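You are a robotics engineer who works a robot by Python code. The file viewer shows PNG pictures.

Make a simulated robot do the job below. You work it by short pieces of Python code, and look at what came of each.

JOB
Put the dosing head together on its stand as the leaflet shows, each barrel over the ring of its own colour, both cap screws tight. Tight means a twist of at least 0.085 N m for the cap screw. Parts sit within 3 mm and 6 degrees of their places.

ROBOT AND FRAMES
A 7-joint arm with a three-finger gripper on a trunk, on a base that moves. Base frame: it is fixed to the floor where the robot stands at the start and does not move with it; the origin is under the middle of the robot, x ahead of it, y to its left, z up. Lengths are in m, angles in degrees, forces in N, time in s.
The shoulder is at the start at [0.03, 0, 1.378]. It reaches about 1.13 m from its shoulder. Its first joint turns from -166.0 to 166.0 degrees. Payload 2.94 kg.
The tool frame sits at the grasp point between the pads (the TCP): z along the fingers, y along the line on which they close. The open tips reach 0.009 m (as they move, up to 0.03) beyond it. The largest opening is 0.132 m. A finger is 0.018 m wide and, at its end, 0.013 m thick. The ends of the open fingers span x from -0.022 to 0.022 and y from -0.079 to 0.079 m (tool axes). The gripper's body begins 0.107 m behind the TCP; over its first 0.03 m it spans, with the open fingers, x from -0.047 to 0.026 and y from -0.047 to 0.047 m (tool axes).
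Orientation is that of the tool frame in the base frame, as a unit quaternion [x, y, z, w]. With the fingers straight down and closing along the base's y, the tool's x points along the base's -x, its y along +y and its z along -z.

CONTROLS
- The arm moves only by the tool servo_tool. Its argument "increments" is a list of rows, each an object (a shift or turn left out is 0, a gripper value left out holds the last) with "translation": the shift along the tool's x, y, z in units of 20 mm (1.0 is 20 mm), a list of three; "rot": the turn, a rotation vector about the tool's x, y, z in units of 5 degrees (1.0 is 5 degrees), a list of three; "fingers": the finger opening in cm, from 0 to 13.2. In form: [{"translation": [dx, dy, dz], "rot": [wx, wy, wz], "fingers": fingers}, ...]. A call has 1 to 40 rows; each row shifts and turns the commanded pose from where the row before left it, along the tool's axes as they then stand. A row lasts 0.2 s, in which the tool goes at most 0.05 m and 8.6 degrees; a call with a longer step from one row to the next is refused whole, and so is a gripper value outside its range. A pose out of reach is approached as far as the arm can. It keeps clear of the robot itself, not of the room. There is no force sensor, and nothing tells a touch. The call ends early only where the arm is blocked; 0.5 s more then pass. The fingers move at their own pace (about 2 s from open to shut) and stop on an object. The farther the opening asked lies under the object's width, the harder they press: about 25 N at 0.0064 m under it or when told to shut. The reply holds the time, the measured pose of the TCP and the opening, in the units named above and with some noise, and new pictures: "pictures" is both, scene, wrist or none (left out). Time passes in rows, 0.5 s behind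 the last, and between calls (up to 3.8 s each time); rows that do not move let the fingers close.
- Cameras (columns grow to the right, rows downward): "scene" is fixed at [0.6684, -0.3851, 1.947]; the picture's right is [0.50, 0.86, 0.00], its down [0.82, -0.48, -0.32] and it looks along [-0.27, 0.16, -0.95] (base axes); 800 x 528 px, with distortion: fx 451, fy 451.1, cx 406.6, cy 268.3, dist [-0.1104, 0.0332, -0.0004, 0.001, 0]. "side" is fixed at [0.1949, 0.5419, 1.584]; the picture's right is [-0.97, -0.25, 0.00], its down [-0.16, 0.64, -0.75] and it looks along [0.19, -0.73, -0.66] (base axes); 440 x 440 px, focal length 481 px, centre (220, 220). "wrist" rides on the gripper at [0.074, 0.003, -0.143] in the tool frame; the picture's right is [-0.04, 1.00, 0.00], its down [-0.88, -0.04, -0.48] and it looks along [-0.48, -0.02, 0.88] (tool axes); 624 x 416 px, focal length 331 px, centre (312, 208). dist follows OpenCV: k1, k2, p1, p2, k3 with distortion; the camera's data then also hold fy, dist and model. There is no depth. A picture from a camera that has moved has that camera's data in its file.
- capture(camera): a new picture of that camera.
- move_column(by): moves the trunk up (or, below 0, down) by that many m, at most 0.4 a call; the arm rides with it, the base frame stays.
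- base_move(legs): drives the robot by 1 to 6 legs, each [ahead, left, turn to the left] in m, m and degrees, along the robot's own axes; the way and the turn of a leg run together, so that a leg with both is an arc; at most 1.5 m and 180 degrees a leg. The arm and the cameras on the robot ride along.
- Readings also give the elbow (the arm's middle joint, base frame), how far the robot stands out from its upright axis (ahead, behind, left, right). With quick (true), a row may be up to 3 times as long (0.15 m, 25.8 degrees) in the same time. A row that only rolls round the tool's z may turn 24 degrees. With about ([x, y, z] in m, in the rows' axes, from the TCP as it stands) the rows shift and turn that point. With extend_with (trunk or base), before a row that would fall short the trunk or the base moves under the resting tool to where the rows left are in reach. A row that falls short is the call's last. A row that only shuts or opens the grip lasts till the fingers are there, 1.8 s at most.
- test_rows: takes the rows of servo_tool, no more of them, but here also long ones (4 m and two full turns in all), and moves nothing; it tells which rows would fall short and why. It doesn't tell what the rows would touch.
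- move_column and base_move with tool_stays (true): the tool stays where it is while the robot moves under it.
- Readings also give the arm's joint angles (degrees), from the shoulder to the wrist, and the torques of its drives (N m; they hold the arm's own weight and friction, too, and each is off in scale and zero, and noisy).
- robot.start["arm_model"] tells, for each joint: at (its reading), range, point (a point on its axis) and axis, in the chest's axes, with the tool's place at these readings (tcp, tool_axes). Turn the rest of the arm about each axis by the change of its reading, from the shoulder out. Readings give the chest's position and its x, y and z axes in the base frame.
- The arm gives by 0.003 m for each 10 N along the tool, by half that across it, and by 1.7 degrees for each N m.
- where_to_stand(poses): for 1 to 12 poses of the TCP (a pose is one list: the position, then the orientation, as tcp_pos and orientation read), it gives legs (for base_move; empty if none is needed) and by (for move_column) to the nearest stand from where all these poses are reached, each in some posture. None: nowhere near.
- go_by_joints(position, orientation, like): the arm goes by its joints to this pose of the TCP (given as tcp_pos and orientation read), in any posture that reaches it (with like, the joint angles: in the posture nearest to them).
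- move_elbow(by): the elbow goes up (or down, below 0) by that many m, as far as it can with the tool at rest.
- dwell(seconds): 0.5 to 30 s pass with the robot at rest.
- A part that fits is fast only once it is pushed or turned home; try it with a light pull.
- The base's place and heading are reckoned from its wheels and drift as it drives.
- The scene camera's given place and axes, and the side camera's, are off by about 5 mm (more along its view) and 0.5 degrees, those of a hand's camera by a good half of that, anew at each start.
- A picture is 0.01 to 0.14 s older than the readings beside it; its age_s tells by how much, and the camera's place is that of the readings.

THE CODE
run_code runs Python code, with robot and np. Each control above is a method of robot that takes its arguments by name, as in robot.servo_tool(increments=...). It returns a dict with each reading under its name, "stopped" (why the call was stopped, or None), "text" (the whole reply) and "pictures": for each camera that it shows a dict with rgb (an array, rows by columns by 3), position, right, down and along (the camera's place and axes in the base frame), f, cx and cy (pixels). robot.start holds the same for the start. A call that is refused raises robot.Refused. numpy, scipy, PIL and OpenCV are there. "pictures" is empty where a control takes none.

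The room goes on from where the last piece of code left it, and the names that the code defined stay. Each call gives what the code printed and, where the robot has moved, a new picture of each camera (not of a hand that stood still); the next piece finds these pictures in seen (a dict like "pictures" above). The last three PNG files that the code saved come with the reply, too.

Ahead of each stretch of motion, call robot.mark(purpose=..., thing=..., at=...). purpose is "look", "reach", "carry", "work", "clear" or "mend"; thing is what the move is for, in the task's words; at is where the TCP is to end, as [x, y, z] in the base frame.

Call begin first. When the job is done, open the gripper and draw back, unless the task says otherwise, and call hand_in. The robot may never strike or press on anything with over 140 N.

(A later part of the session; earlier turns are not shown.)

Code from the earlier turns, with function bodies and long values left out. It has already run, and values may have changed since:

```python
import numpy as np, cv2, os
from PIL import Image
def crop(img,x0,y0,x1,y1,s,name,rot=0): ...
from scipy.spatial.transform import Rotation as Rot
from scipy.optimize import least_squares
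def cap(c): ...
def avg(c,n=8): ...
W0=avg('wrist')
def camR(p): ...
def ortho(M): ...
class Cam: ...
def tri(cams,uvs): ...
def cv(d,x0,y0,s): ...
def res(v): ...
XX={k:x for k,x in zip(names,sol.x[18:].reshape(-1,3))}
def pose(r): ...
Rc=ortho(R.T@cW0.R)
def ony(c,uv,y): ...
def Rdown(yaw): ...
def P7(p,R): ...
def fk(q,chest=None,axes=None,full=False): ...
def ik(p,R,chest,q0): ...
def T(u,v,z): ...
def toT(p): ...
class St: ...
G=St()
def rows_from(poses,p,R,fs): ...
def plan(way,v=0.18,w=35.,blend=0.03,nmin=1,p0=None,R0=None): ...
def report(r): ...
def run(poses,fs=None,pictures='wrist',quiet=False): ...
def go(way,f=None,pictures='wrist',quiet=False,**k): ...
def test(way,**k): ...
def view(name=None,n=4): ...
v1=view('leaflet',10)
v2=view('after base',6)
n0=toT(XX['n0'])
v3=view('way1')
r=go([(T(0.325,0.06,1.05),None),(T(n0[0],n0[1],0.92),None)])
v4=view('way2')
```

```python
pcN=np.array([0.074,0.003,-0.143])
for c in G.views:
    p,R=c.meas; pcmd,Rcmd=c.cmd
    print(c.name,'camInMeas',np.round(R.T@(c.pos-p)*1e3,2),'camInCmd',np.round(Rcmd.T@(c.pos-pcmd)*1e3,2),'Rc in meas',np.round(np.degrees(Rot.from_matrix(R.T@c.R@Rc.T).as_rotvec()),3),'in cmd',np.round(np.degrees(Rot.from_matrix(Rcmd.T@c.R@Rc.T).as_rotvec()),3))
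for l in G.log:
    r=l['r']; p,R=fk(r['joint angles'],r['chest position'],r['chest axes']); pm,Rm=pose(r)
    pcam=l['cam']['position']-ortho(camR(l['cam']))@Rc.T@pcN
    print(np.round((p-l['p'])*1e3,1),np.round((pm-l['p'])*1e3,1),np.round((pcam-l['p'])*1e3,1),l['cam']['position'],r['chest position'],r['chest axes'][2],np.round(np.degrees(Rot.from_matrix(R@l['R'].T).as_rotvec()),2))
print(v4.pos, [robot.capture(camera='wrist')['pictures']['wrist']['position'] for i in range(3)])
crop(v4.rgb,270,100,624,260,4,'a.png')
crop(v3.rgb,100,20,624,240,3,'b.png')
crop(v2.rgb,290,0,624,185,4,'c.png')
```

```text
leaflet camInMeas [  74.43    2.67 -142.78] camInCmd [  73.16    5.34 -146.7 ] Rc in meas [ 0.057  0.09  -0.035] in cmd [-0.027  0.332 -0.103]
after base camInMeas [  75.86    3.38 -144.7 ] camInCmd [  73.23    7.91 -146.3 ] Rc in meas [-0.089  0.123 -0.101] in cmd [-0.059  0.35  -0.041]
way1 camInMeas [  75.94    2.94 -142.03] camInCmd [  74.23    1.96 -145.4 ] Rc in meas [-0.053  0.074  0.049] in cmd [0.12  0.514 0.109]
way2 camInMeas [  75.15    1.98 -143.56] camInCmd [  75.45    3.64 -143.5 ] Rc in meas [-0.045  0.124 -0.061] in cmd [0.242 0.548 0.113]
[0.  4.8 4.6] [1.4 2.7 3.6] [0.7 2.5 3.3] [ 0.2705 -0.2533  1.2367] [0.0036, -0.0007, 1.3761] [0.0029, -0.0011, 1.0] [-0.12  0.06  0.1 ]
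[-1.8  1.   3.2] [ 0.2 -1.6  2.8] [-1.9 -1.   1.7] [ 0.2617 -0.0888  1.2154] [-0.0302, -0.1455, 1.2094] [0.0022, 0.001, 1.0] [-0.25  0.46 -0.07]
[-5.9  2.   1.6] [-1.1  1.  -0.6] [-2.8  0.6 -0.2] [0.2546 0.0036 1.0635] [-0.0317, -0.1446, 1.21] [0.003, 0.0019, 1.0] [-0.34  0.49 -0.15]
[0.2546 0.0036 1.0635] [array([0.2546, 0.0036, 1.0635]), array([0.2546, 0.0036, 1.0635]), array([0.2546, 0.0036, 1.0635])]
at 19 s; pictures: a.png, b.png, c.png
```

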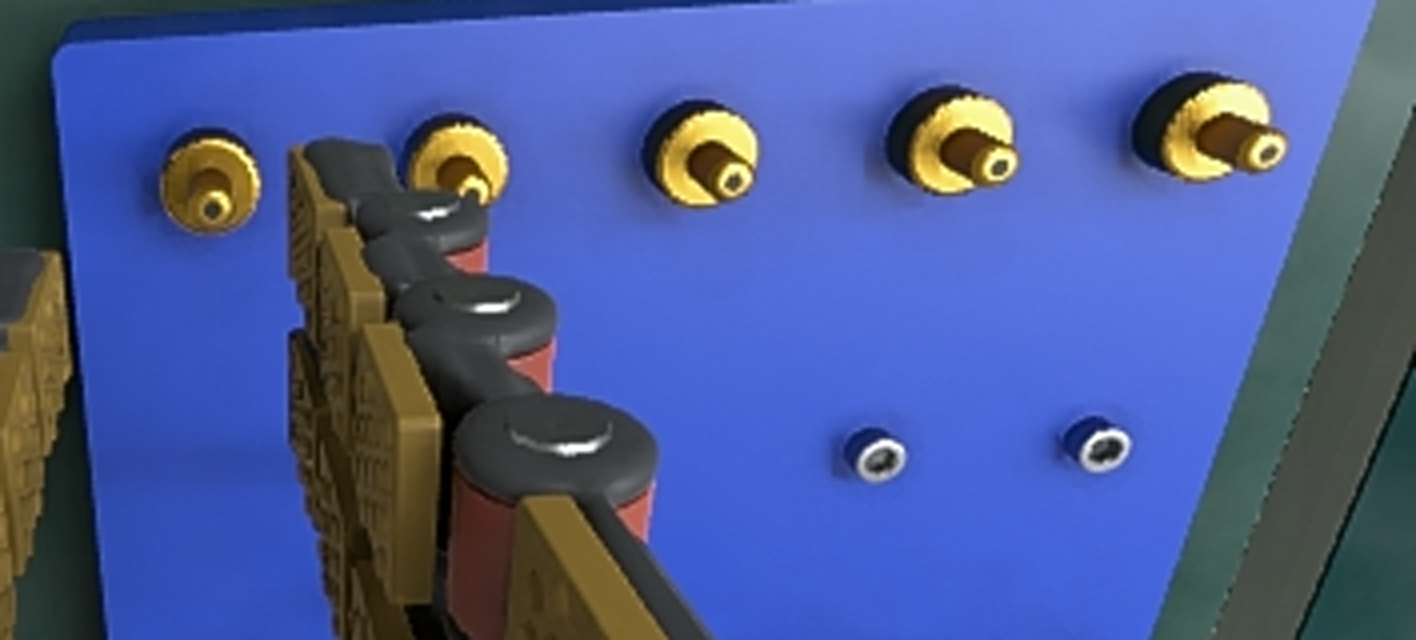

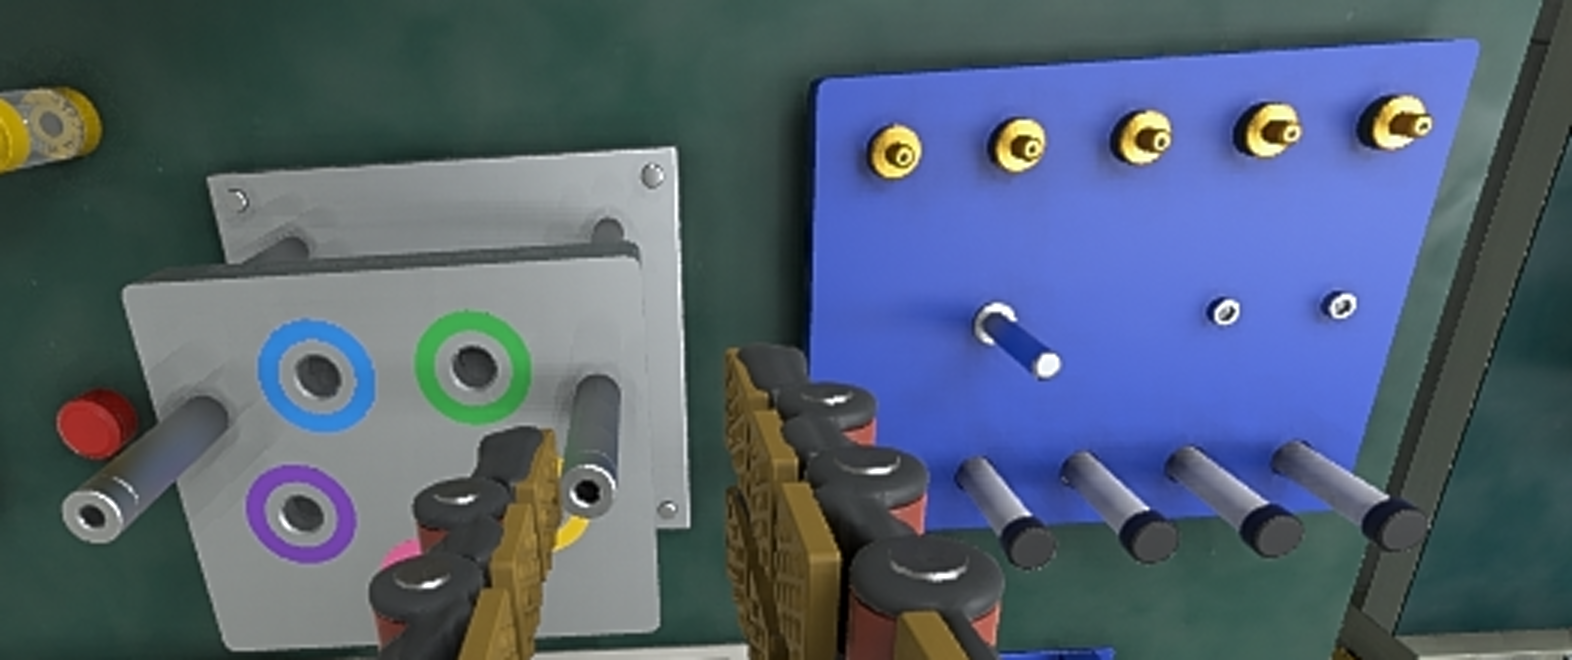

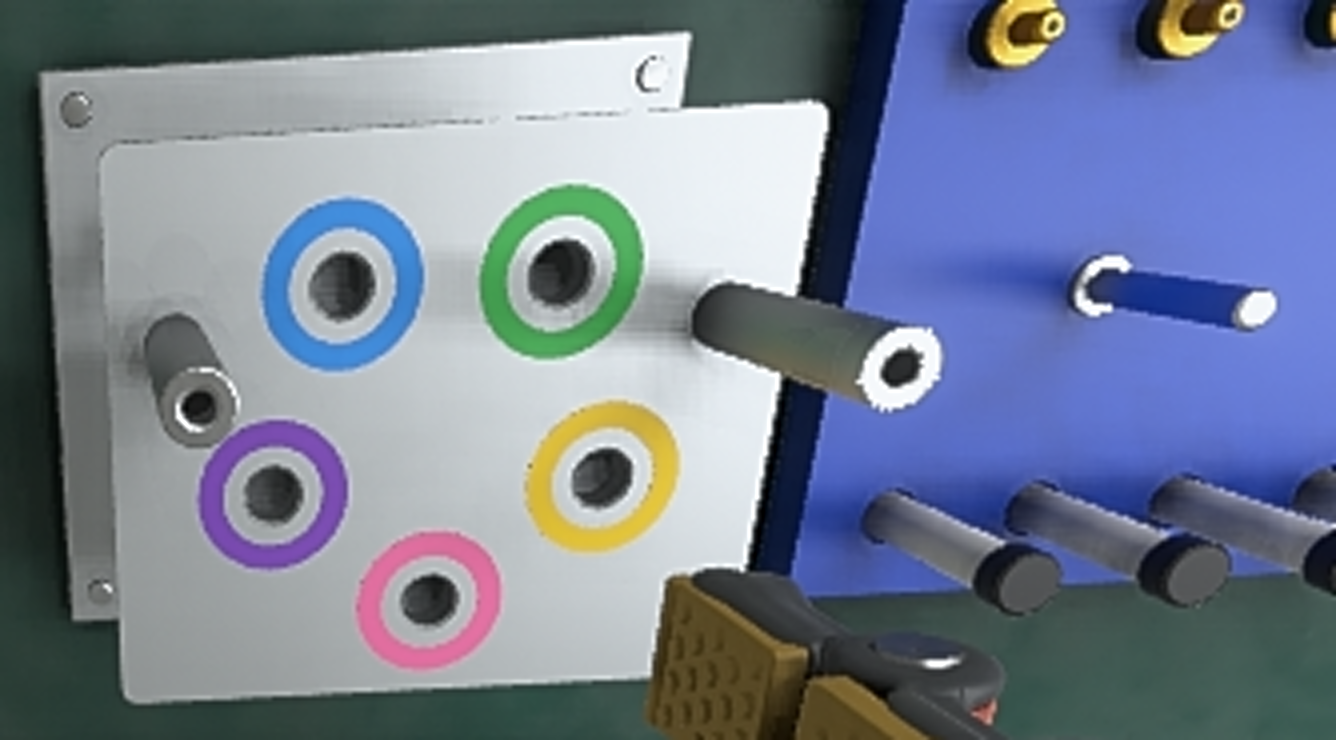

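```python
from scipy.ndimage import map_coordinates, gaussian_filter
def samp(img,uv): return map_coordinates(img,[uv[...,1]-.5,uv[...,0]-.5],order=1,mode='nearest')
def chroma(a): 
    a=a.astype(np.float32); return (a.max(2)-a.min(2))
RINGCOL=dict(hb=(-.6,-.1,.75),hg=(-.4,.8,-.4),hy=(.55,.25,-.8),hk=(.75,-.65,-.1),hp=(.1,-.75,.65))
def proj_col(a,k): return a.astype(np.float32)@np.array(RINGCOL[k],np.float32)-a.astype(np.float32).mean(2)*sum(RINGCOL[k])
def edges(cam,img,c,r,sign,dr=0.002,n=48,thr=10,ang=None):
    """edge points round a horizontal circle; sign=+1 image value rises outward"""
    th=np.linspace(0,2*np.pi,n,endpoint=False) if ang is None else np.radians(np.linspace(ang[0],ang[1],n))
    rr=r+np.linspace(-dr,dr,41)
    X=np.array(c)+np.stack([np.outer(np.cos(th),rr),np.outer(np.sin(th),rr),np.zeros((n,41))],-1)
    uv=cam.proj(X); v=samp(img,uv)*sign; out=[]
    H,W=img.shape
    for i in range(n):
        if uv[i,:,0].min()<1 or uv[i,:,0].max()>W-1 or uv[i,:,1].min()<1 or uv[i,:,1].max()>H-1: continue
        g=np.gradient(gaussian_filter(v[i],1.5)); j=g.argmax()
        if j<3 or j>37: continue
        a=j;b=j
        while a>0 and g[a-1]>0.35*g[j]: a-=1
        while b<40 and g[b+1]>0.35*g[j]: b+=1
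        if v[i,b]-v[i,a]<thr: continue
        w=g[a:b+1]-0.35*g[j]; jj=(w*np.arange(a,b+1)).sum()/w.sum()
        out.append([np.interp(jj,np.arange(41),uv[i,:,0]),np.interp(jj,np.arange(41),uv[i,:,1])])
    return np.array(out).reshape(-1,2)
def circ_res(cam,pts,c,r):
    X=cam.onz(pts,c[2]); d=X-c; dn=np.linalg.norm(d[:,:2],axis=1); Y=c+d*(r/dn)[:,None]
    t=np.stack([-d[:,1],d[:,0],0*dn],-1)/dn[:,None]
    a=cam.proj(Y); b=cam.proj(Y+t*1e-4)-a; b/=np.linalg.norm(b,axis=1,keepdims=True)
    e=pts-a; return e[:,0]*b[:,1]-e[:,1]*b[:,0]
def fitcirc(cam,pts,c,r,free_r=True):
    f=lambda x: circ_res(cam,pts,np.array([x[0],x[1],c[2]]),x[2] if free_r else r)
    s=least_squares(f,[c[0],c[1],r],loss='soft_l1',f_scale=.3,x_scale=1e-3); return np.array([s.x[0],s.x[1],c[2]]),s.x[2],np.median(abs(s.fun))
o2=cv(dict(hb=(343,285),hg=(561,271),hy=(602,477),hk=(429,599),hp=(274,494),pA=(198,407),pB=(901,367),rod=(1255,308),l0=(1028,583),l1=(1196,573),n0=(1050,24),n1=(1230,13),b0=(76,109),b1=(654,73),b2=(101,591)),290,0,4)
o3=cv(dict(hb=(317,376),hg=(474,367),hp=(302,513),pA=(92,515),pB=(588,492),rod=(1047,365),l1=(1031,547),l2=(1153,541),l3=(1278,536),l4=(1404,529),n0=(903,155),n1=(1030,147),n2=(1159,140),n3=(1289,131),n4=(1421,124),s0=(1226,313),s1=(1342,306),b0=(238,199),b1=(652,175),b3=(667,510)),100,20,3)
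o4=cv(dict(n0=(212,208),n2=(734,179),n3=(997,164),n4=(1266,150),s0=(881,460),s1=(1105,450)),270,100,4)
o4.update(cv(dict(hg=(129,579),l0=(663,682),l3=(1029,668),l4=(1154,663),b0=(28,323),b1=(423,301)),0,0,2))
v2.pts,v3.pts,v4.pts=o2,o3,o4
for c in (v2,v3,v4):
    c.rings={}
    for k in RINGCOL:
        if k in c.pts:
            img=proj_col(c.f32,k); cc=c.onz(c.pts[k],.9246)
            eo=edges(c,img,cc,.017,-1,.003); ei=edges(c,img,cc,.011,1,.003)
            a=fitcirc(c,eo,cc,.017);b=fitcirc(c,ei,cc,.011); print(c.name,k,len(eo),len(ei),toT(a[0]),round(a[1],5),round(a[2],2),toT(b[0]),round(b[1],5),round(b[2],2))
            c.rings[k]=(eo,ei)
```

```text
after base hb 48 48 [ 0.3609 -0.1179  0.9246] 0.01746 0.04 [ 0.3609 -0.1179  0.9246] 0.01167 0.03
after base hg 48 48 [ 0.3604 -0.0705  0.9246] 0.01737 0.03 [ 0.3603 -0.0705  0.9246] 0.01172 0.04
after base hy 48 48 [ 0.4053 -0.0554  0.9246] 0.01736 0.04 [ 0.4053 -0.0554  0.9246] 0.01174 0.03
after base hk 48 48 [ 0.4336 -0.0934  0.9246] 0.01754 0.04 [ 0.4336 -0.0934  0.9246] 0.01154 0.03
after base hp 48 48 [ 0.4061 -0.1321  0.9246] 0.01744 0.03 [ 0.4062 -0.132   0.9246] 0.01163 0.04
way1 hb 48 48 [ 0.3626 -0.1192  0.9246] 0.01753 0.06 [ 0.3626 -0.1192  0.9246] 0.01154 0.05
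way1 hg 48 48 [ 0.362  -0.0719  0.9246] 0.01748 0.04 [ 0.362  -0.0718  0.9246] 0.0116 0.03
way1 hp 48 48 [ 0.4078 -0.1333  0.9246] 0.01751 0.04 [ 0.4078 -0.1334  0.9246] 0.01153 0.03
way2 hg 48 48 [ 0.3645 -0.0732  0.9246] 0.01778 0.06 [ 0.3646 -0.0732  0.9246] 0.01171 0.05
at 19 s; pictures: none, as the robot has not moved
```

```python
Rc=ortho(Rot.from_matrix([c.meas[1].T@c.R for c in G.views]).mean().as_matrix()); pc=np.mean([c.meas[1].T@(c.pos-c.meas[0]) for c in G.views],0); print(pc)
RA=dict(hk=0,hy=72,hg=144,hb=216,hp=288)
def ringc(S,k): a=np.radians(S[3]+RA[k]); return np.array([S[0]+S[4]*np.cos(a),S[1]+S[4]*np.sin(a),S[2]])
def toolof(c): Rt=c.R@Rc.T; return c.pos-Rt@pc,Rt
def corr(c,m,d=None):
    Rt=c.R@Rc.T; dd=np.r_[Rt@m[:3],Rt@m[3:6]]
    if d is not None: dd=dd+d
    return c.adj(dd)
G.m=np.zeros(6); G.S=np.array([.3555,-.195,.9246,-15,.04,.0175,.0115]); G.L={}
def BA(views,sp=0.0003,sr=0.03,verbose=True):
    nm=sorted({k for c in views for k in getattr(c,'pts',{}) if k not in RA and sum(k in getattr(d,'pts',{}) for d in views)>=2})
    X0=np.array([G.L[k] if k in G.L else tri([c for c in views if k in getattr(c,'pts',{})],[c.pts[k] for c in views if k in getattr(c,'pts',{})]) for k in nm])
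    nv=len(views)
    def un(x): return x[:6],x[6:13],x[13:13+6*nv].reshape(-1,6),x[13+6*nv:].reshape(-1,3)
    def f(x):
        m,S,D,X=un(x); r=[m[:3]/.003,m[3:]/np.radians(.3),(D[:,:3]/sp).ravel(),(D[:,3:]/np.radians(sr)).ravel()]
        for c,d in zip(views,D):
            cc=corr(c,m,d); pts=getattr(c,'pts',{}); ids=[j for j,k in enumerate(nm) if k in pts]
            if ids: r.append(((cc.proj(X[ids])-np.array([pts[nm[j]] for j in ids]))/.3).ravel())
            for k,(eo,ei) in getattr(c,'rings',{}).items():
                for e,rr in((eo,S[5]),(ei,S[6])):
                    if len(e)>3: r.append(circ_res(cc,e[::2],ringc(S,k),rr)/.25)
        return np.concatenate(r)
    x0=np.r_[G.m,G.S,np.concatenate([getattr(c,'d',np.zeros(6)) for c in views]),X0.ravel()]
    xs=np.ones(len(x0))*1e-3; xs[9]=.1
    s=least_squares(f,x0,x_scale=xs,loss='soft_l1',max_nfev=30)
    m,S,D,X=un(s.x); G.m=m;G.S=S
    C=np.linalg.inv(s.jac.T@s.jac); sd=np.sqrt(np.diag(C)); k6=np.array([1e3]*3+[57.3]*3)
    for k,x in zip(nm,X): G.L[k]=x
    for c,d in zip(views,D): c.d=d; c.cc=corr(c,m,d)
    if verbose:
        print('cost',s.cost,len(s.fun),'mount',m*k6,'+-',sd[:6]*k6); print('stand',toT(S[:3]),S[3:],sd[6:13])
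        for c in views: print(c.name,np.round(np.r_[toT(c.d[:3]),toT(c.d[3:])]*k6,2))
        for k in nm: print(k,toT(G.L[k]),[np.round(c.cc.proj(G.L[k])-c.pts[k],1).tolist() for c in views if k in getattr(c,'pts',{})])
BA([v2,v3,v4])
```

```text
[ 0.0753  0.0027 -0.1433]
cost 45.05770245047958 526 mount [ 0.0319 -0.0312  0.0558 -0.1006 -0.0259  0.4349] +- [2.9998 2.9997 3.0006 0.071  0.0957 0.1212]
stand [ 0.3934 -0.0946  0.9272] [-14.7913   0.04     0.0173   0.0115] [0.0031 0.003  0.003  0.1265 0.0001 0.     0.    ]
after base [ 0.05 -0.01 -0.14 -0.01  0.   -0.  ]
way1 [-0.07  0.33  0.39  0.01 -0.01  0.  ]
way2 [ 0.01 -0.28 -0.11 -0.    0.   -0.  ]
b0 [ 0.3236 -0.1745  0.813 ] [[0.2, 0.0], [-0.4, 0.3], [0.0, -0.2]]
b1 [ 0.3228 -0.0147  0.8139] [[-0.1, -0.1], [0.1, -0.2], [0.0, 0.2]]
l0 [0.4467 0.0723 0.8939] [[-0.5, -0.8], [0.2, 0.3]]
l1 [0.4467 0.1159 0.895 ] [[0.0, 0.0], [-0.0, -0.0]]
l3 [0.4491 0.2069 0.8908] [[0.0, 0.0], [-0.0, -0.0]]
l4 [0.4485 0.2517 0.8909] [[0.0, -0.0], [-0.0, 0.0]]
n0 [0.3174 0.0718 0.8458] [[0.2, 0.1], [-0.1, 0.2], [-0.1, -0.2]]
n1 [0.317  0.115  0.8472] [[-0.1, -0.2], [0.1, 0.2]]
n2 [0.3173 0.16   0.8451] [[0.4, 0.1], [-0.2, -0.1]]
n3 [0.3164 0.2028 0.8466] [[0.2, 0.0], [-0.1, -0.0]]
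n4 [0.3167 0.2474 0.8457] [[0.0, -0.0], [-0.0, 0.0]]
pA [ 0.3713 -0.1549  0.9981] [[-0.1, -0.2], [0.1, 0.2]]
pB [ 0.3709 -0.0346  0.9987] [[0.1, 0.2], [-0.1, -0.2]]
rod [0.3824 0.1165 0.8841] [[0.0, 0.1], [-0.0, -0.1]]
s0 [0.3829 0.2049 0.8294] [[-0.1, -0.0], [0.1, 0.0]]
s1 [0.3823 0.2485 0.8303] [[-0.1, -0.0], [0.0, 0.0]]
at 19 s; pictures: none, as the robot has not moved
```

```python
def zoom(img,x0,y0,x1,y1,s,name=None,marks=None,grid=10,gam=1.0):
    a=np.clip(img[y0:y1,x0:x1].astype(np.float32),0,255); a=(255*(a/255)**gam).astype(np.uint8)
    a=cv2.resize(a,None,fx=s,fy=s,interpolation=cv2.INTER_CUBIC).copy()
    if grid:
        for x in range((x0//grid+1)*grid,x1,grid):
            cv2.line(a,((x-x0)*s,0),((x-x0)*s,6),(255,255,0),1); 
            if s*grid>=40 or x%(2*grid)==0: cv2.putText(a,str(x),((x-x0)*s-12,18),0,.4,(255,255,0),1)
        for y in range((y0//grid+1)*grid,y1,grid):
            cv2.line(a,(0,(y-y0)*s),(6,(y-y0)*s),(255,255,0),1); cv2.putText(a,str(y),(8,(y-y0)*s+4),0,.4,(255,255,0),1)
    for m in (marks or []):
        col=(255,0,255)
        if isinstance(m,tuple): m,col=m
        for q in np.array(m).reshape(-1,2):
            if np.all(np.isfinite(q)) and abs(q).max()<5000: cv2.circle(a,(int((q[0]-x0)*s*16-8),int((q[1]-y0)*s*16-8)),20,col,-1,cv2.LINE_AA,4)
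    if name: Image.fromarray(a).save(name)
    return a
def circ(c,r,n=36,R=np.eye(3)):
    t=np.linspace(0,2*np.pi,n,endpoint=False); return np.array(c)+np.stack([r*np.cos(t),r*np.sin(t),0*t],-1)@R.T
zoom(v4.rgb,250,125,390,255,8,'a.png',gam=.7)
D1=avg('side',4); S1=avg('scene',4)
zoom(D1['rgb'],165,255,255,345,10,'b.png',gam=.8)
a=zoom(W0['rgb'],440,135,500,230,8,gam=.7);b=zoom(W0['rgb'],135,165,195,260,8,gam=.7);Image.fromarray(np.hstack([b,a])).save('c.png')
```

```text
at 19 s; pictures: a.png, b.png, c.png
```

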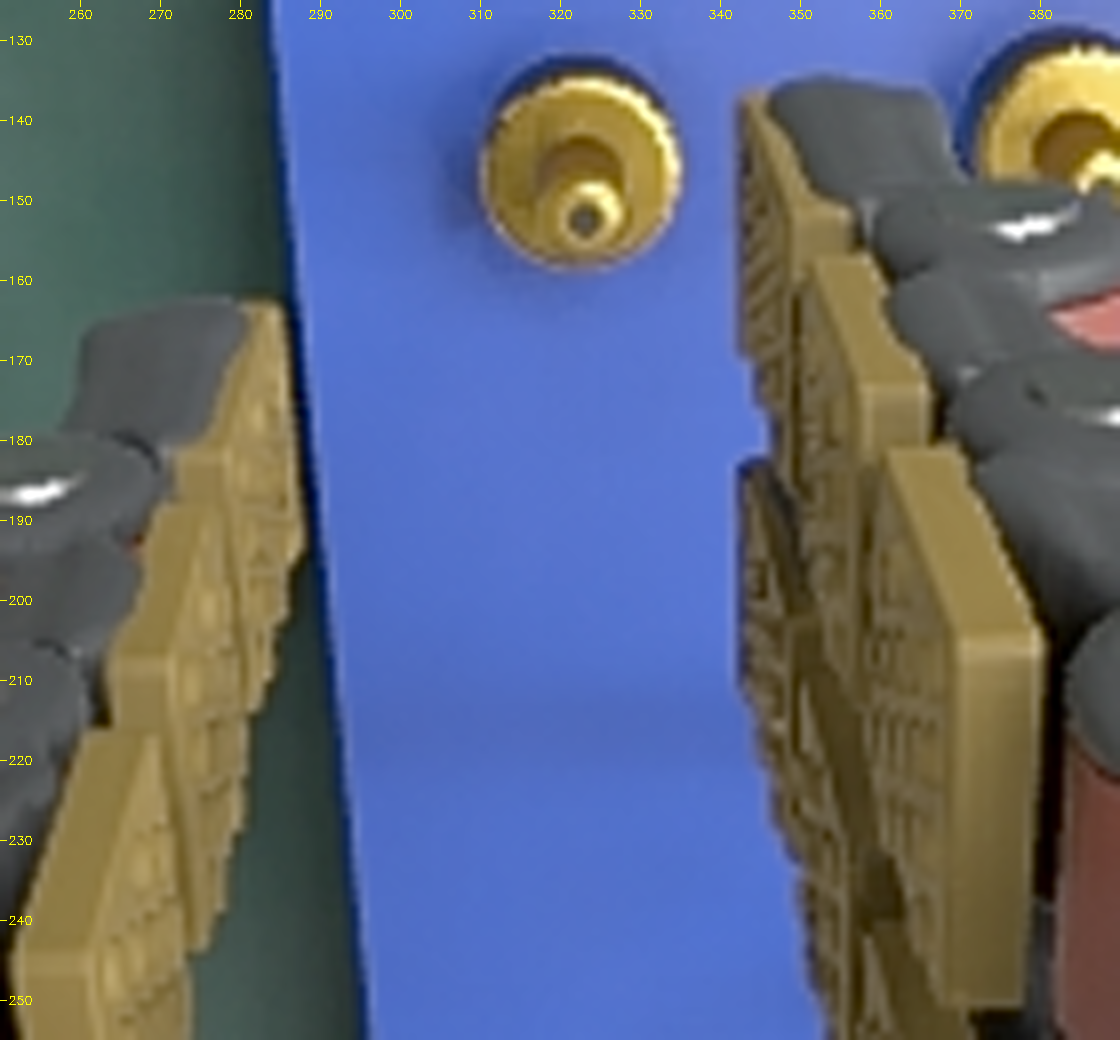

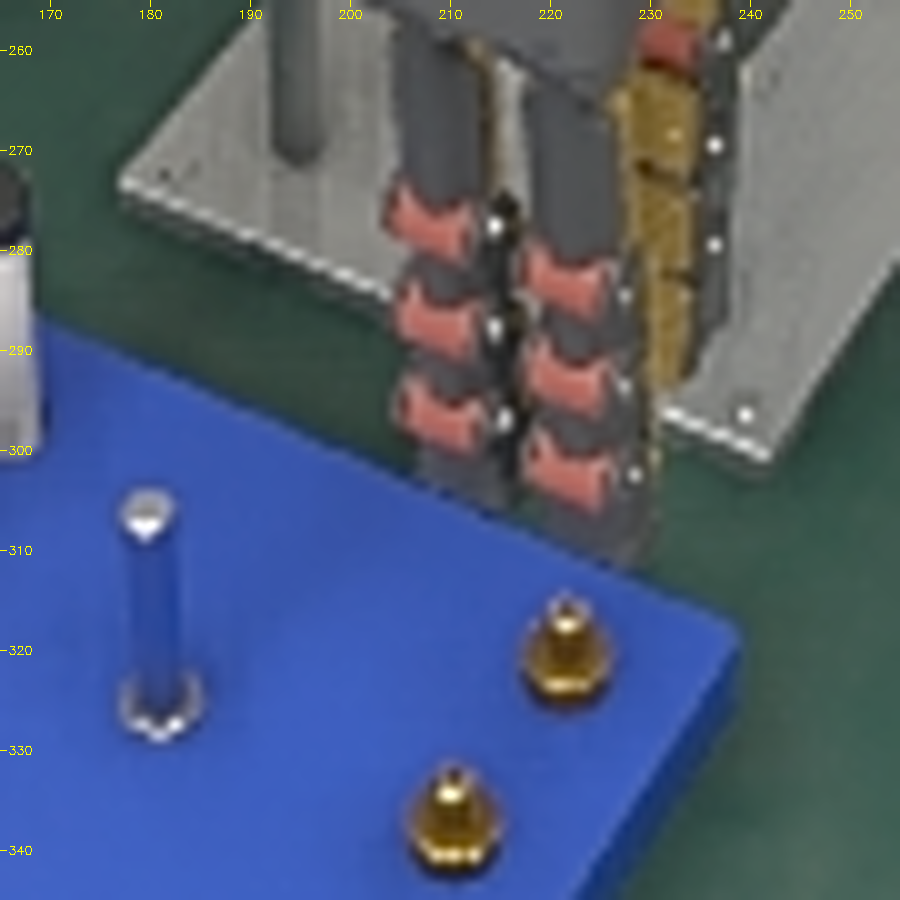

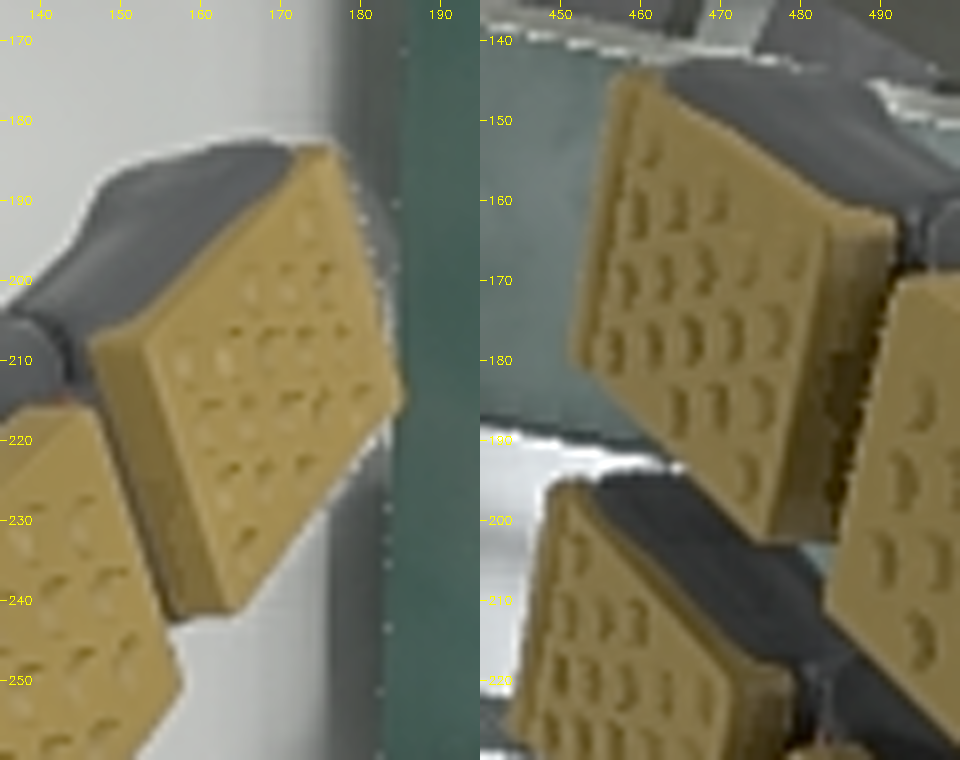

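```python
Rct=Rot.from_rotvec(G.m[3:]).as_matrix()@Rc
obsA=np.array([(177.3,183),(186,215.5),(456.5,143.7),(451,180.5),(448.3,195),(443.3,226)])
obsB=np.array([(285.5,162.6),(288,194),(342.2,136.7),(342.2,169.5),(342.2,183.3),(342.2,211)])
def corners(g,z,w=.009,s=.013): return np.array([[w,-g/2,z],[-w,-g/2,z],[s+w,g/2,z],[s-w,g/2,z],[-s+w,g/2,z],[-s-w,g/2,z]])
def f(x):
    c=Cam(W0,x[:3],Rot.from_rotvec(x[7:10]).as_matrix()@Rct)
    return np.r_[(c.proj(corners(.1321+x[6],.009,x[4],x[5]))-obsA).ravel()/.4,(c.proj(corners(.0306+x[6],x[3],x[4],x[5]))-obsB).ravel()/.4,x[7:10]/np.radians(.15),x[6]/.001]
s=least_squares(f,np.r_[pc,.028,.009,.013,0,0,0,0],x_scale=1e-3); print(s.x,s.fun,np.sqrt(np.diag(np.linalg.inv(s.jac.T@s.jac))))
# nozzle flange circles
def gold(a): a=a.astype(np.float32); return (a[...,0]+a[...,1])/2-a[...,2]
for k in ['n0','n2','n3','n4']:
    E=[]
    for c in (v3,v4):
        cc=G.L[k].copy(); cc[2]=.832
        E.append((c.cc,edges(c.cc,gold(c.f32),cc,.009,-1,.003,n=40)))
    g=lambda x: np.concatenate([circ_res(c,e,x[:3],x[3]) for c,e in E])
    q=least_squares(g,np.r_[cc,.009],loss='cauchy',f_scale=.2,x_scale=1e-3); print(k,toT(q.x[:3]),q.x[3],np.median(abs(q.fun)))
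def col(c,k,zs,rs): return [c.proj(circ([G.L[k][0],G.L[k][1],z],r,24)) for z,r in zip(zs,rs)]
zoom(v4.rgb,480,105,610,165,10,'a.png',marks=col(v4.cc,'n4',[.8265,.8325,.8455],[.009,.009,.003])+col(v4.cc,'n3',[.8265,.8325,.8455],[.009,.009,.003]),gam=.6)
zoom(v4.rgb,480,105,610,165,10,'b.png',gam=.5)
```

```text
[ 0.0715  0.002  -0.1377  0.0292  0.009   0.013  -0.0003 -0.0003  0.0001 -0.0013] [ 0.6087 -0.007   0.3317 -0.0944  0.77    0.5234 -0.393  -0.4526  0.3908 -0.2875  0.0901  0.3438 -0.9349  1.3721 -0.1192 -0.9622 -0.8139 -0.2918 -0.3108
 -0.0165 -0.1079 -1.3232  0.3309  1.1894 -0.1022  0.0333 -0.4861 -0.2546] [0.0004 0.0005 0.0004 0.0003 0.0001 0.0001 0.0002 0.0023 0.0026 0.0014]
n0 [0.3174 0.072  0.8346] 0.008899025327961033 0.16640878315392832
n2 [0.3176 0.1604 0.8328] 0.008884705805167753 0.19950423884287224
n3 [0.3174 0.2045 0.8325] 0.008877422849122636 0.2445216056521225
n4 [0.3174 0.2491 0.8321] 0.00897529173608057 0.14543665107264706
at 19 s; pictures: a.png, b.png
```

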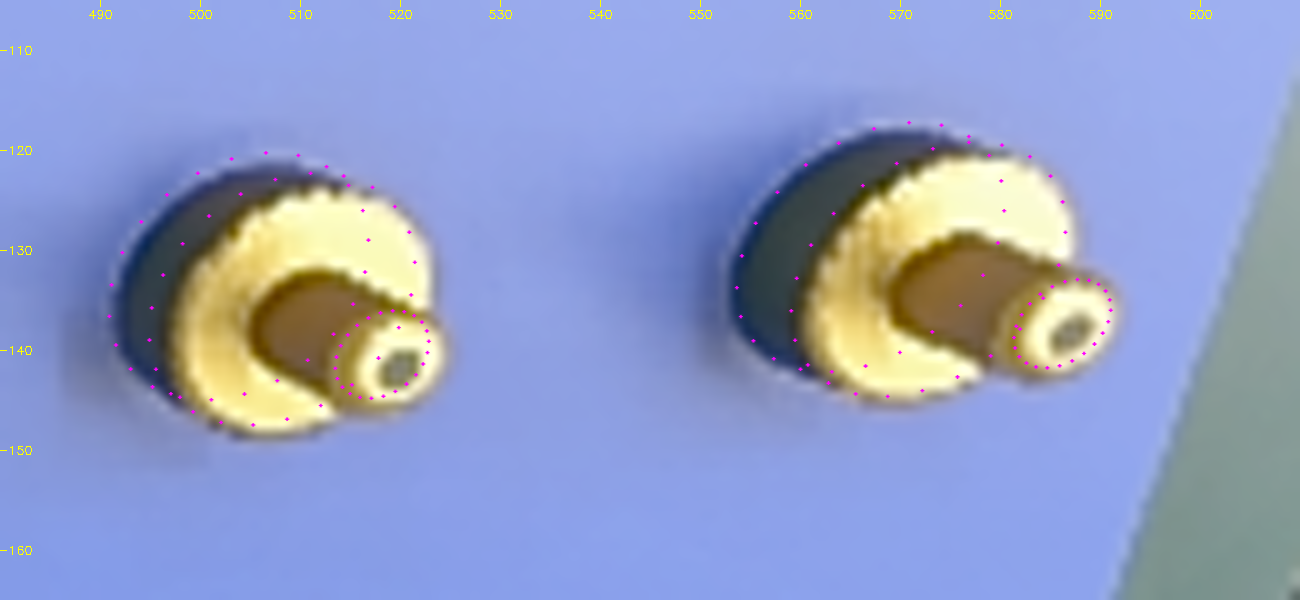

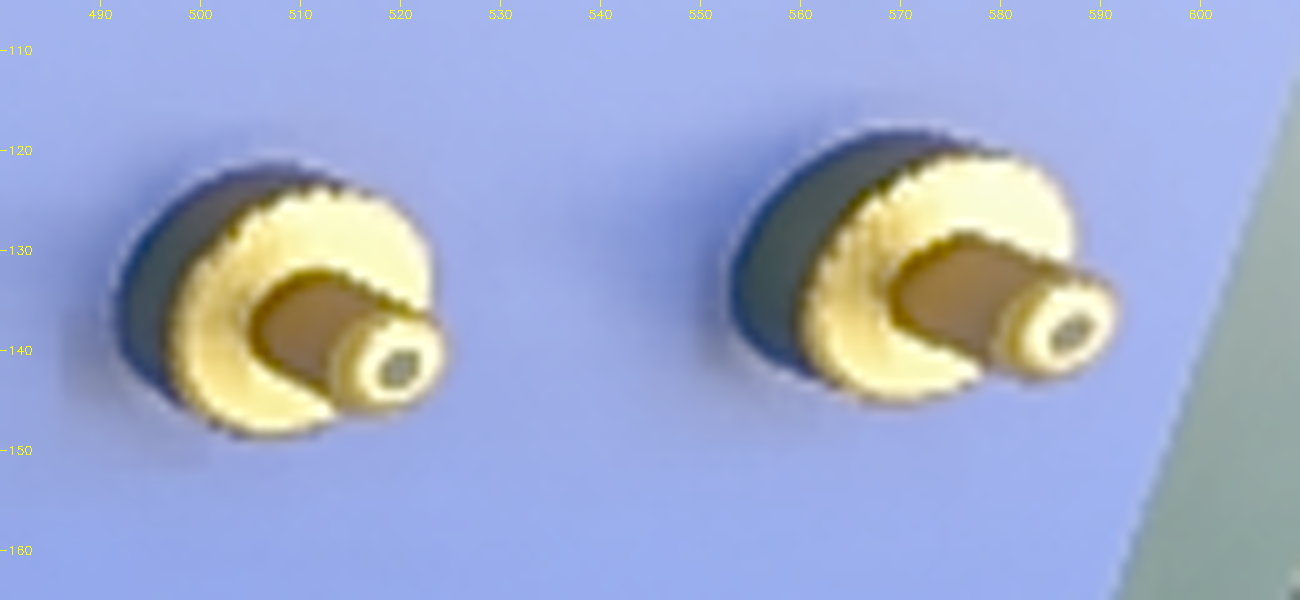

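```python
pct=np.array([0.0715,0.002,-0.1377]); Rct=Rot.from_rotvec(s.x[7:10]).as_matrix()@Rct
pc=pc.copy()
# bake the offset in as the prior mean of the mount
M0=np.r_[pct-pc,0,0,0]
def corr(c,m,d=None):
    m=m+M0; Rt=c.R@Rc.T; dd=np.r_[Rt@m[:3],Rt@m[3:6]]
    if d is not None: dd=dd+d
    return c.adj(dd)
G.m[:3]=0; sh=Rdown(-15)@M0[:3]; G.S[:3]+=sh
for k in G.L: G.L[k]=G.L[k]+sh
BA([v2,v3,v4],verbose=False); print(toT(G.S[:3]),{k:toT(v) for k,v in G.L.items()})
def hand(cc): Rh=cc.R@Rct.T; return cc.pos-Rh@pct,Rh
def now():
    w=G.last.get('pictures',{}).get('wrist') or robot.capture(camera='wrist')['pictures']['wrist']
    return hand(corr(Cam(w),G.m))
def tilt(Rh,Rd): return np.round(toT(np.degrees(Rot.from_matrix(Rh@Rd.T).as_rotvec())),2)
def report(r):
    p,R=now(); 
    print(f"t={r['time']} stop={r['stopped']} hand={toT(p)} hand-cmd={np.round(toT(p-G.p)*1e3,1)} rot={tilt(R,G.R)} tiltz={np.round(np.degrees(toT(R[:,2])[:2]),2)} read-hand={np.round(toT(pose(r)[0]-p)*1e3,1)} gap={r['finger_gap']} q={r['joint angles']} tau={r['joint torques']}")
def view(name=None,n=3):
    p=avg('wrist',n); c=Cam(p); c.f32=p['f32']; c.cmd=(G.p.copy(),G.R.copy()); c.meas=pose(G.last); c.gap=G.last['finger_gap']; c.q=G.last['joint angles']; c.name=name
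    c.cc=corr(c,G.m); c.pts={}; c.rings={}
    G.views.append(c); return c
def off(cur=None):
    p,R=now() if cur is None else cur
    G.op=G.p-p; G.oR=G.R@R.T
def mv(way,f=None,**k):
    return go([(np.array(a)+G.op,None if b is None else G.oR@b) for a,b in way],f,**k)
report(G.last)
off(hand(v4.cc)); print(G.op)
N0=T(0.3174,0.072,.8335)+sh; print(toT(N0))
r=mv([(N0+[0,0,.029+.018],Rdown(-15))],v=.1); v5=view('n0 hover')
zoom(v5.rgb,0,0,624,416,2,'a.png',grid=20)
```

```text
[ 0.3972 -0.0953  0.9216] {'b0': array([ 0.3274, -0.1752,  0.8074]), 'b1': array([ 0.3266, -0.0155,  0.8083]), 'l0': array([0.4505, 0.0715, 0.8883]), 'l1': array([0.4505, 0.1152, 0.8894]), 'l3': array([0.4528, 0.2062, 0.8852]), 'l4': array([0.4523, 0.251 , 0.8854]), 'n0': array([0.3212, 0.0711, 0.8403]), 'n1': array([0.3208, 0.1142, 0.8416]), 'n2': array([0.321 , 0.1592, 0.8395]), 'n3': array([0.3202, 0.202 , 0.8411]), 'n4': array([0.3204, 0.2467, 0.8402]), 'pA': array([ 0.3752, -0.1557,  0.9925]), 'pB': array([ 0.3747, -0.0354,  0.9932]), 'rod': array([0.3861, 0.1158, 0.8785]), 's0': array([0.3866, 0.2041, 0.8238]), 's1': array([0.386 , 0.2477, 0.8247])}
t=18.9 stop=None hand=[0.3192 0.0656 0.9196] hand-cmd=[-1.2 -0.1 -0.4] rot=[-0.29  0.44 -0.22] tiltz=[-0.44 -0.29] read-hand=[-0.1  0.9 -0.2] gap=0.0306 q=[-21.3, -4.1, 48.5, 115.7, 0.0, 20.3, 36.4] tau=[0.23, -14.9, -16.22, -6.1, 0.17, -0.05, -0.05]
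[0.0013 0.0001 0.0005]
[0.3212 0.0713 0.8279]
t=20.1 stop=None hand=[0.3224 0.0708 0.8749] hand-cmd=[-0.1 -0.9 -0.5] rot=[-0.32  0.13  0.02] tiltz=[ 0.31 -0.03] read-hand=[-0.4  1.6  0.7] gap=0.0306 q=[-21.8, 1.2, 52.2, 112.1, -0.4, 14.1, 36.9] tau=[0.1, -16.11, -16.28, -5.32, -0.01, -0.13, 0.0]
at 20 s; pictures: scene, wrist, side, a.png
```

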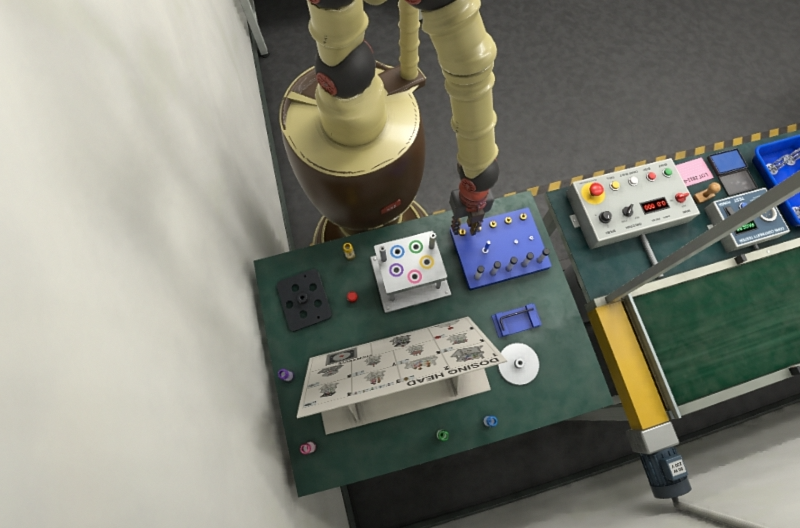

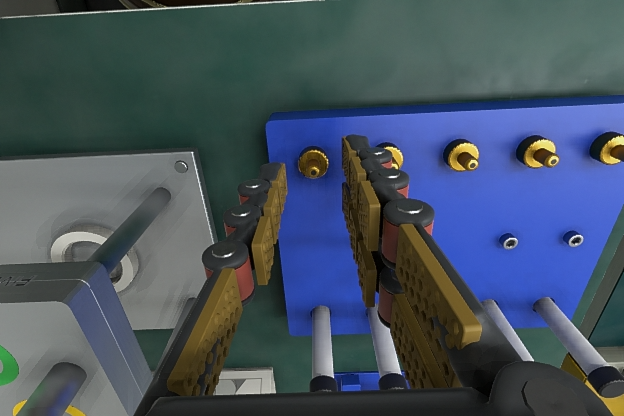

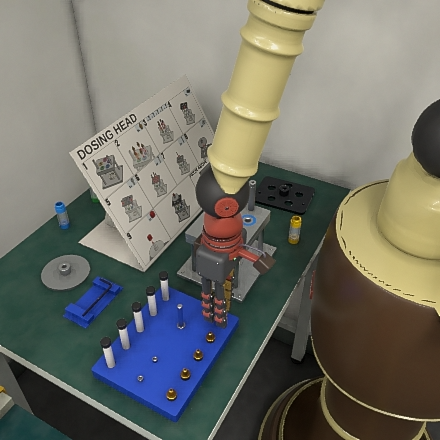

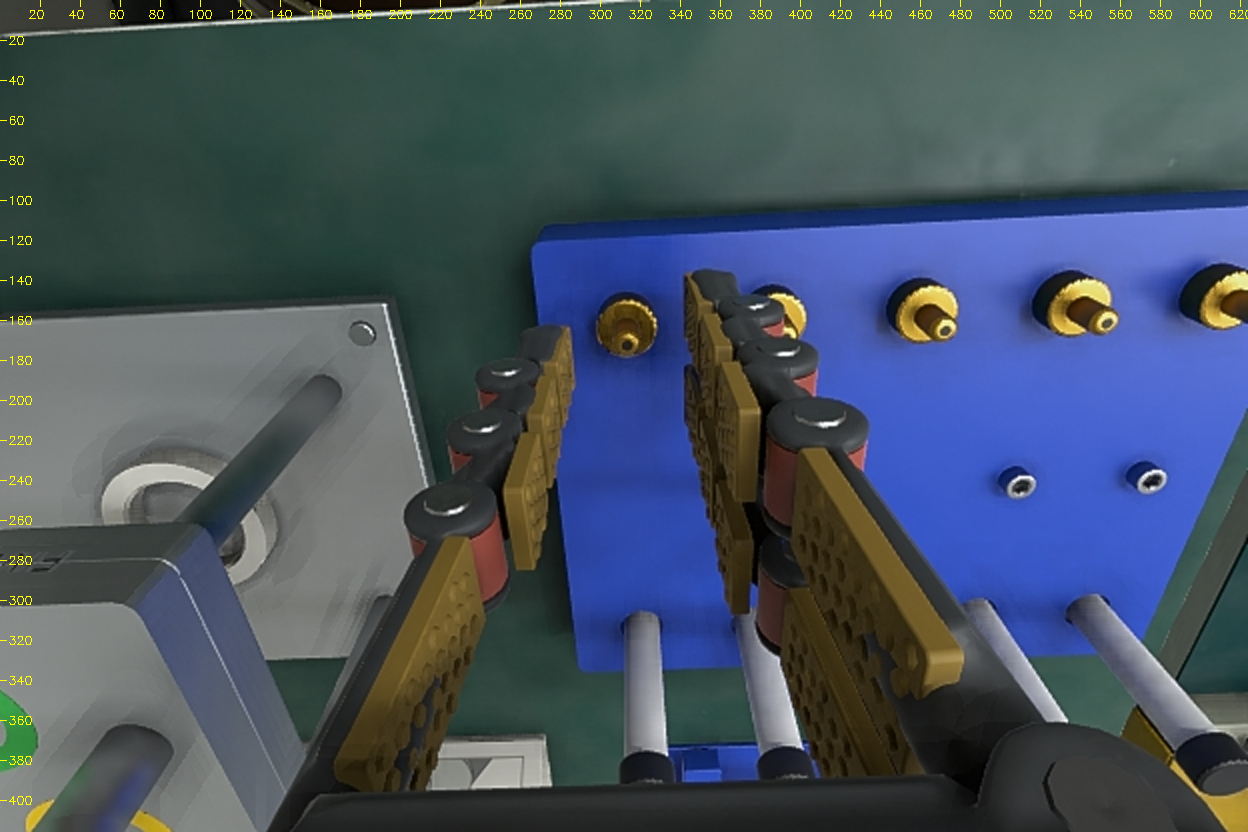

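```python
def lum(a): return a.astype(np.float32).mean(2)
def dot(c,X,r,sign=1,dr=None,img=None,cam=None):
    cam=c.cc if cam is None else cam; img=lum(c.f32) if img is None else img; X=np.array(X)
    for it in range(3):
        e=edges(cam,img,X,r,sign,dr or r*.8,n=24,thr=8)
        if len(e)<8: return None
        X,rr,md=fitcirc(cam,e,X,r)
    return cam.proj(X),rr,md
v5.pts=cv(dict(n0=(627,343),n2=(943,329),n3=(1106,321),s0=(1021,485),s1=(1152,480),b1=(362,333)),0,0,2)
for c in (v3,v4,v5):
    for k in list(c.pts):
        if k[0]=='n':
            d=dot(c,c.cc.onz(c.pts[k],.8405),.0013)
            print(c.name,k,c.pts[k],d)
            if d and d[2]<.2: c.pts[k]=d[0]
        if k[0]=='s':
            d=dot(c,c.cc.onz(c.pts[k],.8255),.0023,dr=.0013)
            print(c.name,k,c.pts[k],d)
BA([v2,v3,v4,v5])
for k in ['n0','n2','n3','n4']:
    E=[]
    for c in (v3,v4,v5):
        cc=G.L[k].copy(); cc[2]=.828
        e=edges(c.cc,gold(c.f32),cc,.009,-1,.002,n=40)
        if len(e)>10: E.append((c.cc,e))
    g=lambda x: np.concatenate([circ_res(c,e,x[:3],x[3]) for c,e in E])
    q=least_squares(g,np.r_[cc,.009],loss='cauchy',f_scale=.2,x_scale=1e-3); print(k,toT(q.x[:3]),q.x[3],np.median(abs(q.fun)))
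zoom(v5.rgb,430,125,580,180,9,'a.png',gam=.6)
zoom(v5.rgb,255,105,355,195,10,'b.png',gam=.6)
zoom(v5.rgb,490,220,600,260,12,'c.png',gam=.8)
```

```text
way1 n0 [401.      71.6667] (array([401.2002,  72.6222]), np.float64(0.0012103477058891905), np.float64(0.11297327738469787))
way1 n1 [443.3333  69.    ] (array([444.0488,  69.9096]), np.float64(0.0010922999609888618), np.float64(0.050414858132953676))
way1 n2 [486.3333  66.6667] (array([487.0948,  67.533 ]), np.float64(0.0012120223051630612), np.float64(0.11970168177735832))
way1 n3 [529.6667  63.6667] (array([530.8278,  64.7765]), np.float64(0.0011155212696586849), np.float64(0.05148673144505027))
way1 n4 [573.6667  61.3333] (array([574.637 ,  62.0674]), np.float64(0.0011495517873260199), np.float64(0.14533674996392565))
way1 s0 [508.6667 124.3333] (array([508.8289, 124.5716]), np.float64(0.0028750797411310875), np.float64(0.10359329626078531))
way1 s1 [547.3333 122.    ] (array([547.5824, 122.3823]), np.float64(0.00284325170075449), np.float64(0.12224854737109951))
way2 n0 [323. 152.] (array([323.2819, 152.4088]), np.float64(0.0015512706386362066), np.float64(0.10455903243611055))
way2 n2 [453.5  144.75] (array([453.4438, 145.5976]), np.float64(0.001368123979373896), np.float64(0.13896402917902595))
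way2 n3 [519.25 141.  ] (array([519.9695, 141.9757]), np.float64(0.0013897234718969656), np.float64(0.09476920470018))
way2 n4 [586.5 137.5] (array([587.1265, 138.4109]), np.float64(0.001317377078614509), np.float64(0.07142333435712389))
way2 s0 [490.25 215.  ] (array([490.1569, 215.1059]), np.float64(0.0029164407005608265), np.float64(0.11491364457388639))
way2 s1 [546.25 212.5 ] (array([546.4574, 212.5504]), np.float64(0.002941569176464501), np.float64(0.17665225213393507))
n0 hover n0 [313.5 171.5] (array([313.7846, 172.4569]), np.float64(0.0016220674708503184), np.float64(0.16291063594010302))
n0 hover n2 [471.5 164.5] (array([472.7347, 165.5134]), np.float64(0.0014901724966315262), np.float64(0.06591502878932909))
n0 hover n3 [553.  160.5] (array([553.6754, 161.715 ]), np.float64(0.0014469779325731599), np.float64(0.1040385891641294))
n0 hover s0 [510.5 242.5] (array([510.5705, 243.1839]), np.float64(0.002850342972486062), np.float64(0.20067376288640468))
n0 hover s1 [576. 240.] (array([576.4446, 240.5124]), np.float64(0.0028394598609474226), np.float64(0.17030516997609818))
cost 47.22444407923413 544 mount [-0.0305 -0.0633  0.1029 -0.0577 -0.0401  0.4053] +- [2.989  2.9962 2.9912 0.0655 0.0926 0.1182]
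stand [ 0.3973 -0.0956  0.9219] [-14.7565   0.0399   0.0173   0.0115] [0.003  0.003  0.003  0.1234 0.0001 0.     0.    ]
after base [ 0.05 -0.01 -0.15 -0.   -0.   -0.01]
way1 [-0.03  0.14  0.2  -0.01 -0.01  0.02]
way2 [ 0.08 -0.65  0.02 -0.    0.01 -0.01]
n0 hover [-0.02  0.2  -0.05  0.01 -0.   -0.  ]
b0 [ 0.3276 -0.1755  0.808 ] [[0.2, 0.0], [-0.3, 0.2], [0.0, -0.2]]
b1 [ 0.3267 -0.0161  0.8091] [[-0.1, -0.1], [0.1, -0.1], [-0.2, 0.4], [0.2, -0.1]]
l0 [0.4505 0.071  0.8885] [[-0.5, -0.8], [0.2, 0.3]]
l1 [0.4504 0.1146 0.8895] [[-0.0, -0.1], [0.0, 0.1]]
l3 [0.4524 0.2052 0.8858] [[0.2, 0.0], [-0.1, -0.0]]
l4 [0.4517 0.2498 0.886 ] [[0.2, -0.0], [-0.1, 0.0]]
n0 [0.3218 0.0707 0.8403] [[0.1, 0.6], [-0.0, -0.2], [-0.0, -0.1], [-0.0, 0.0]]
n1 [0.3213 0.1143 0.8413] [[0.1, 0.2], [-0.1, -0.2]]
n2 [0.3216 0.1587 0.8403] [[-0.0, -0.1], [0.1, 0.1], [-0.1, -0.0]]
n3 [0.3213 0.2026 0.8405] [[-0.2, -0.0], [0.1, 0.0], [0.0, -0.0]]
n4 [0.3211 0.2465 0.8405] [[-0.2, 0.0], [0.1, -0.0]]
pA [ 0.3753 -0.1559  0.9927] [[-0.1, -0.1], [0.1, 0.1]]
pB [ 0.3747 -0.0357  0.9933] [[0.1, 0.2], [-0.1, -0.2]]
rod [0.3861 0.1151 0.8787] [[0.0, 0.0], [-0.0, -0.0]]
s0 [0.3865 0.2034 0.824 ] [[-0.0, 0.0], [0.0, -0.1], [0.0, 0.1]]
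s1 [0.3859 0.247  0.8248] [[0.1, 0.1], [-0.1, -0.2], [0.0, 0.1]]
n0 [0.3214 0.0706 0.8288] 0.008948734117551711 0.11845264004156458
n2 [0.3213 0.1586 0.8282] 0.008758575654916235 0.18696574197385146
n3 [0.3214 0.2031 0.8272] 0.00885399856535941 0.18909200052097547
n4 [0.3212 0.2473 0.8272] 0.008933364814386023 0.10800577723936032
at 20 s; pictures: a.png, b.png, c.png
```

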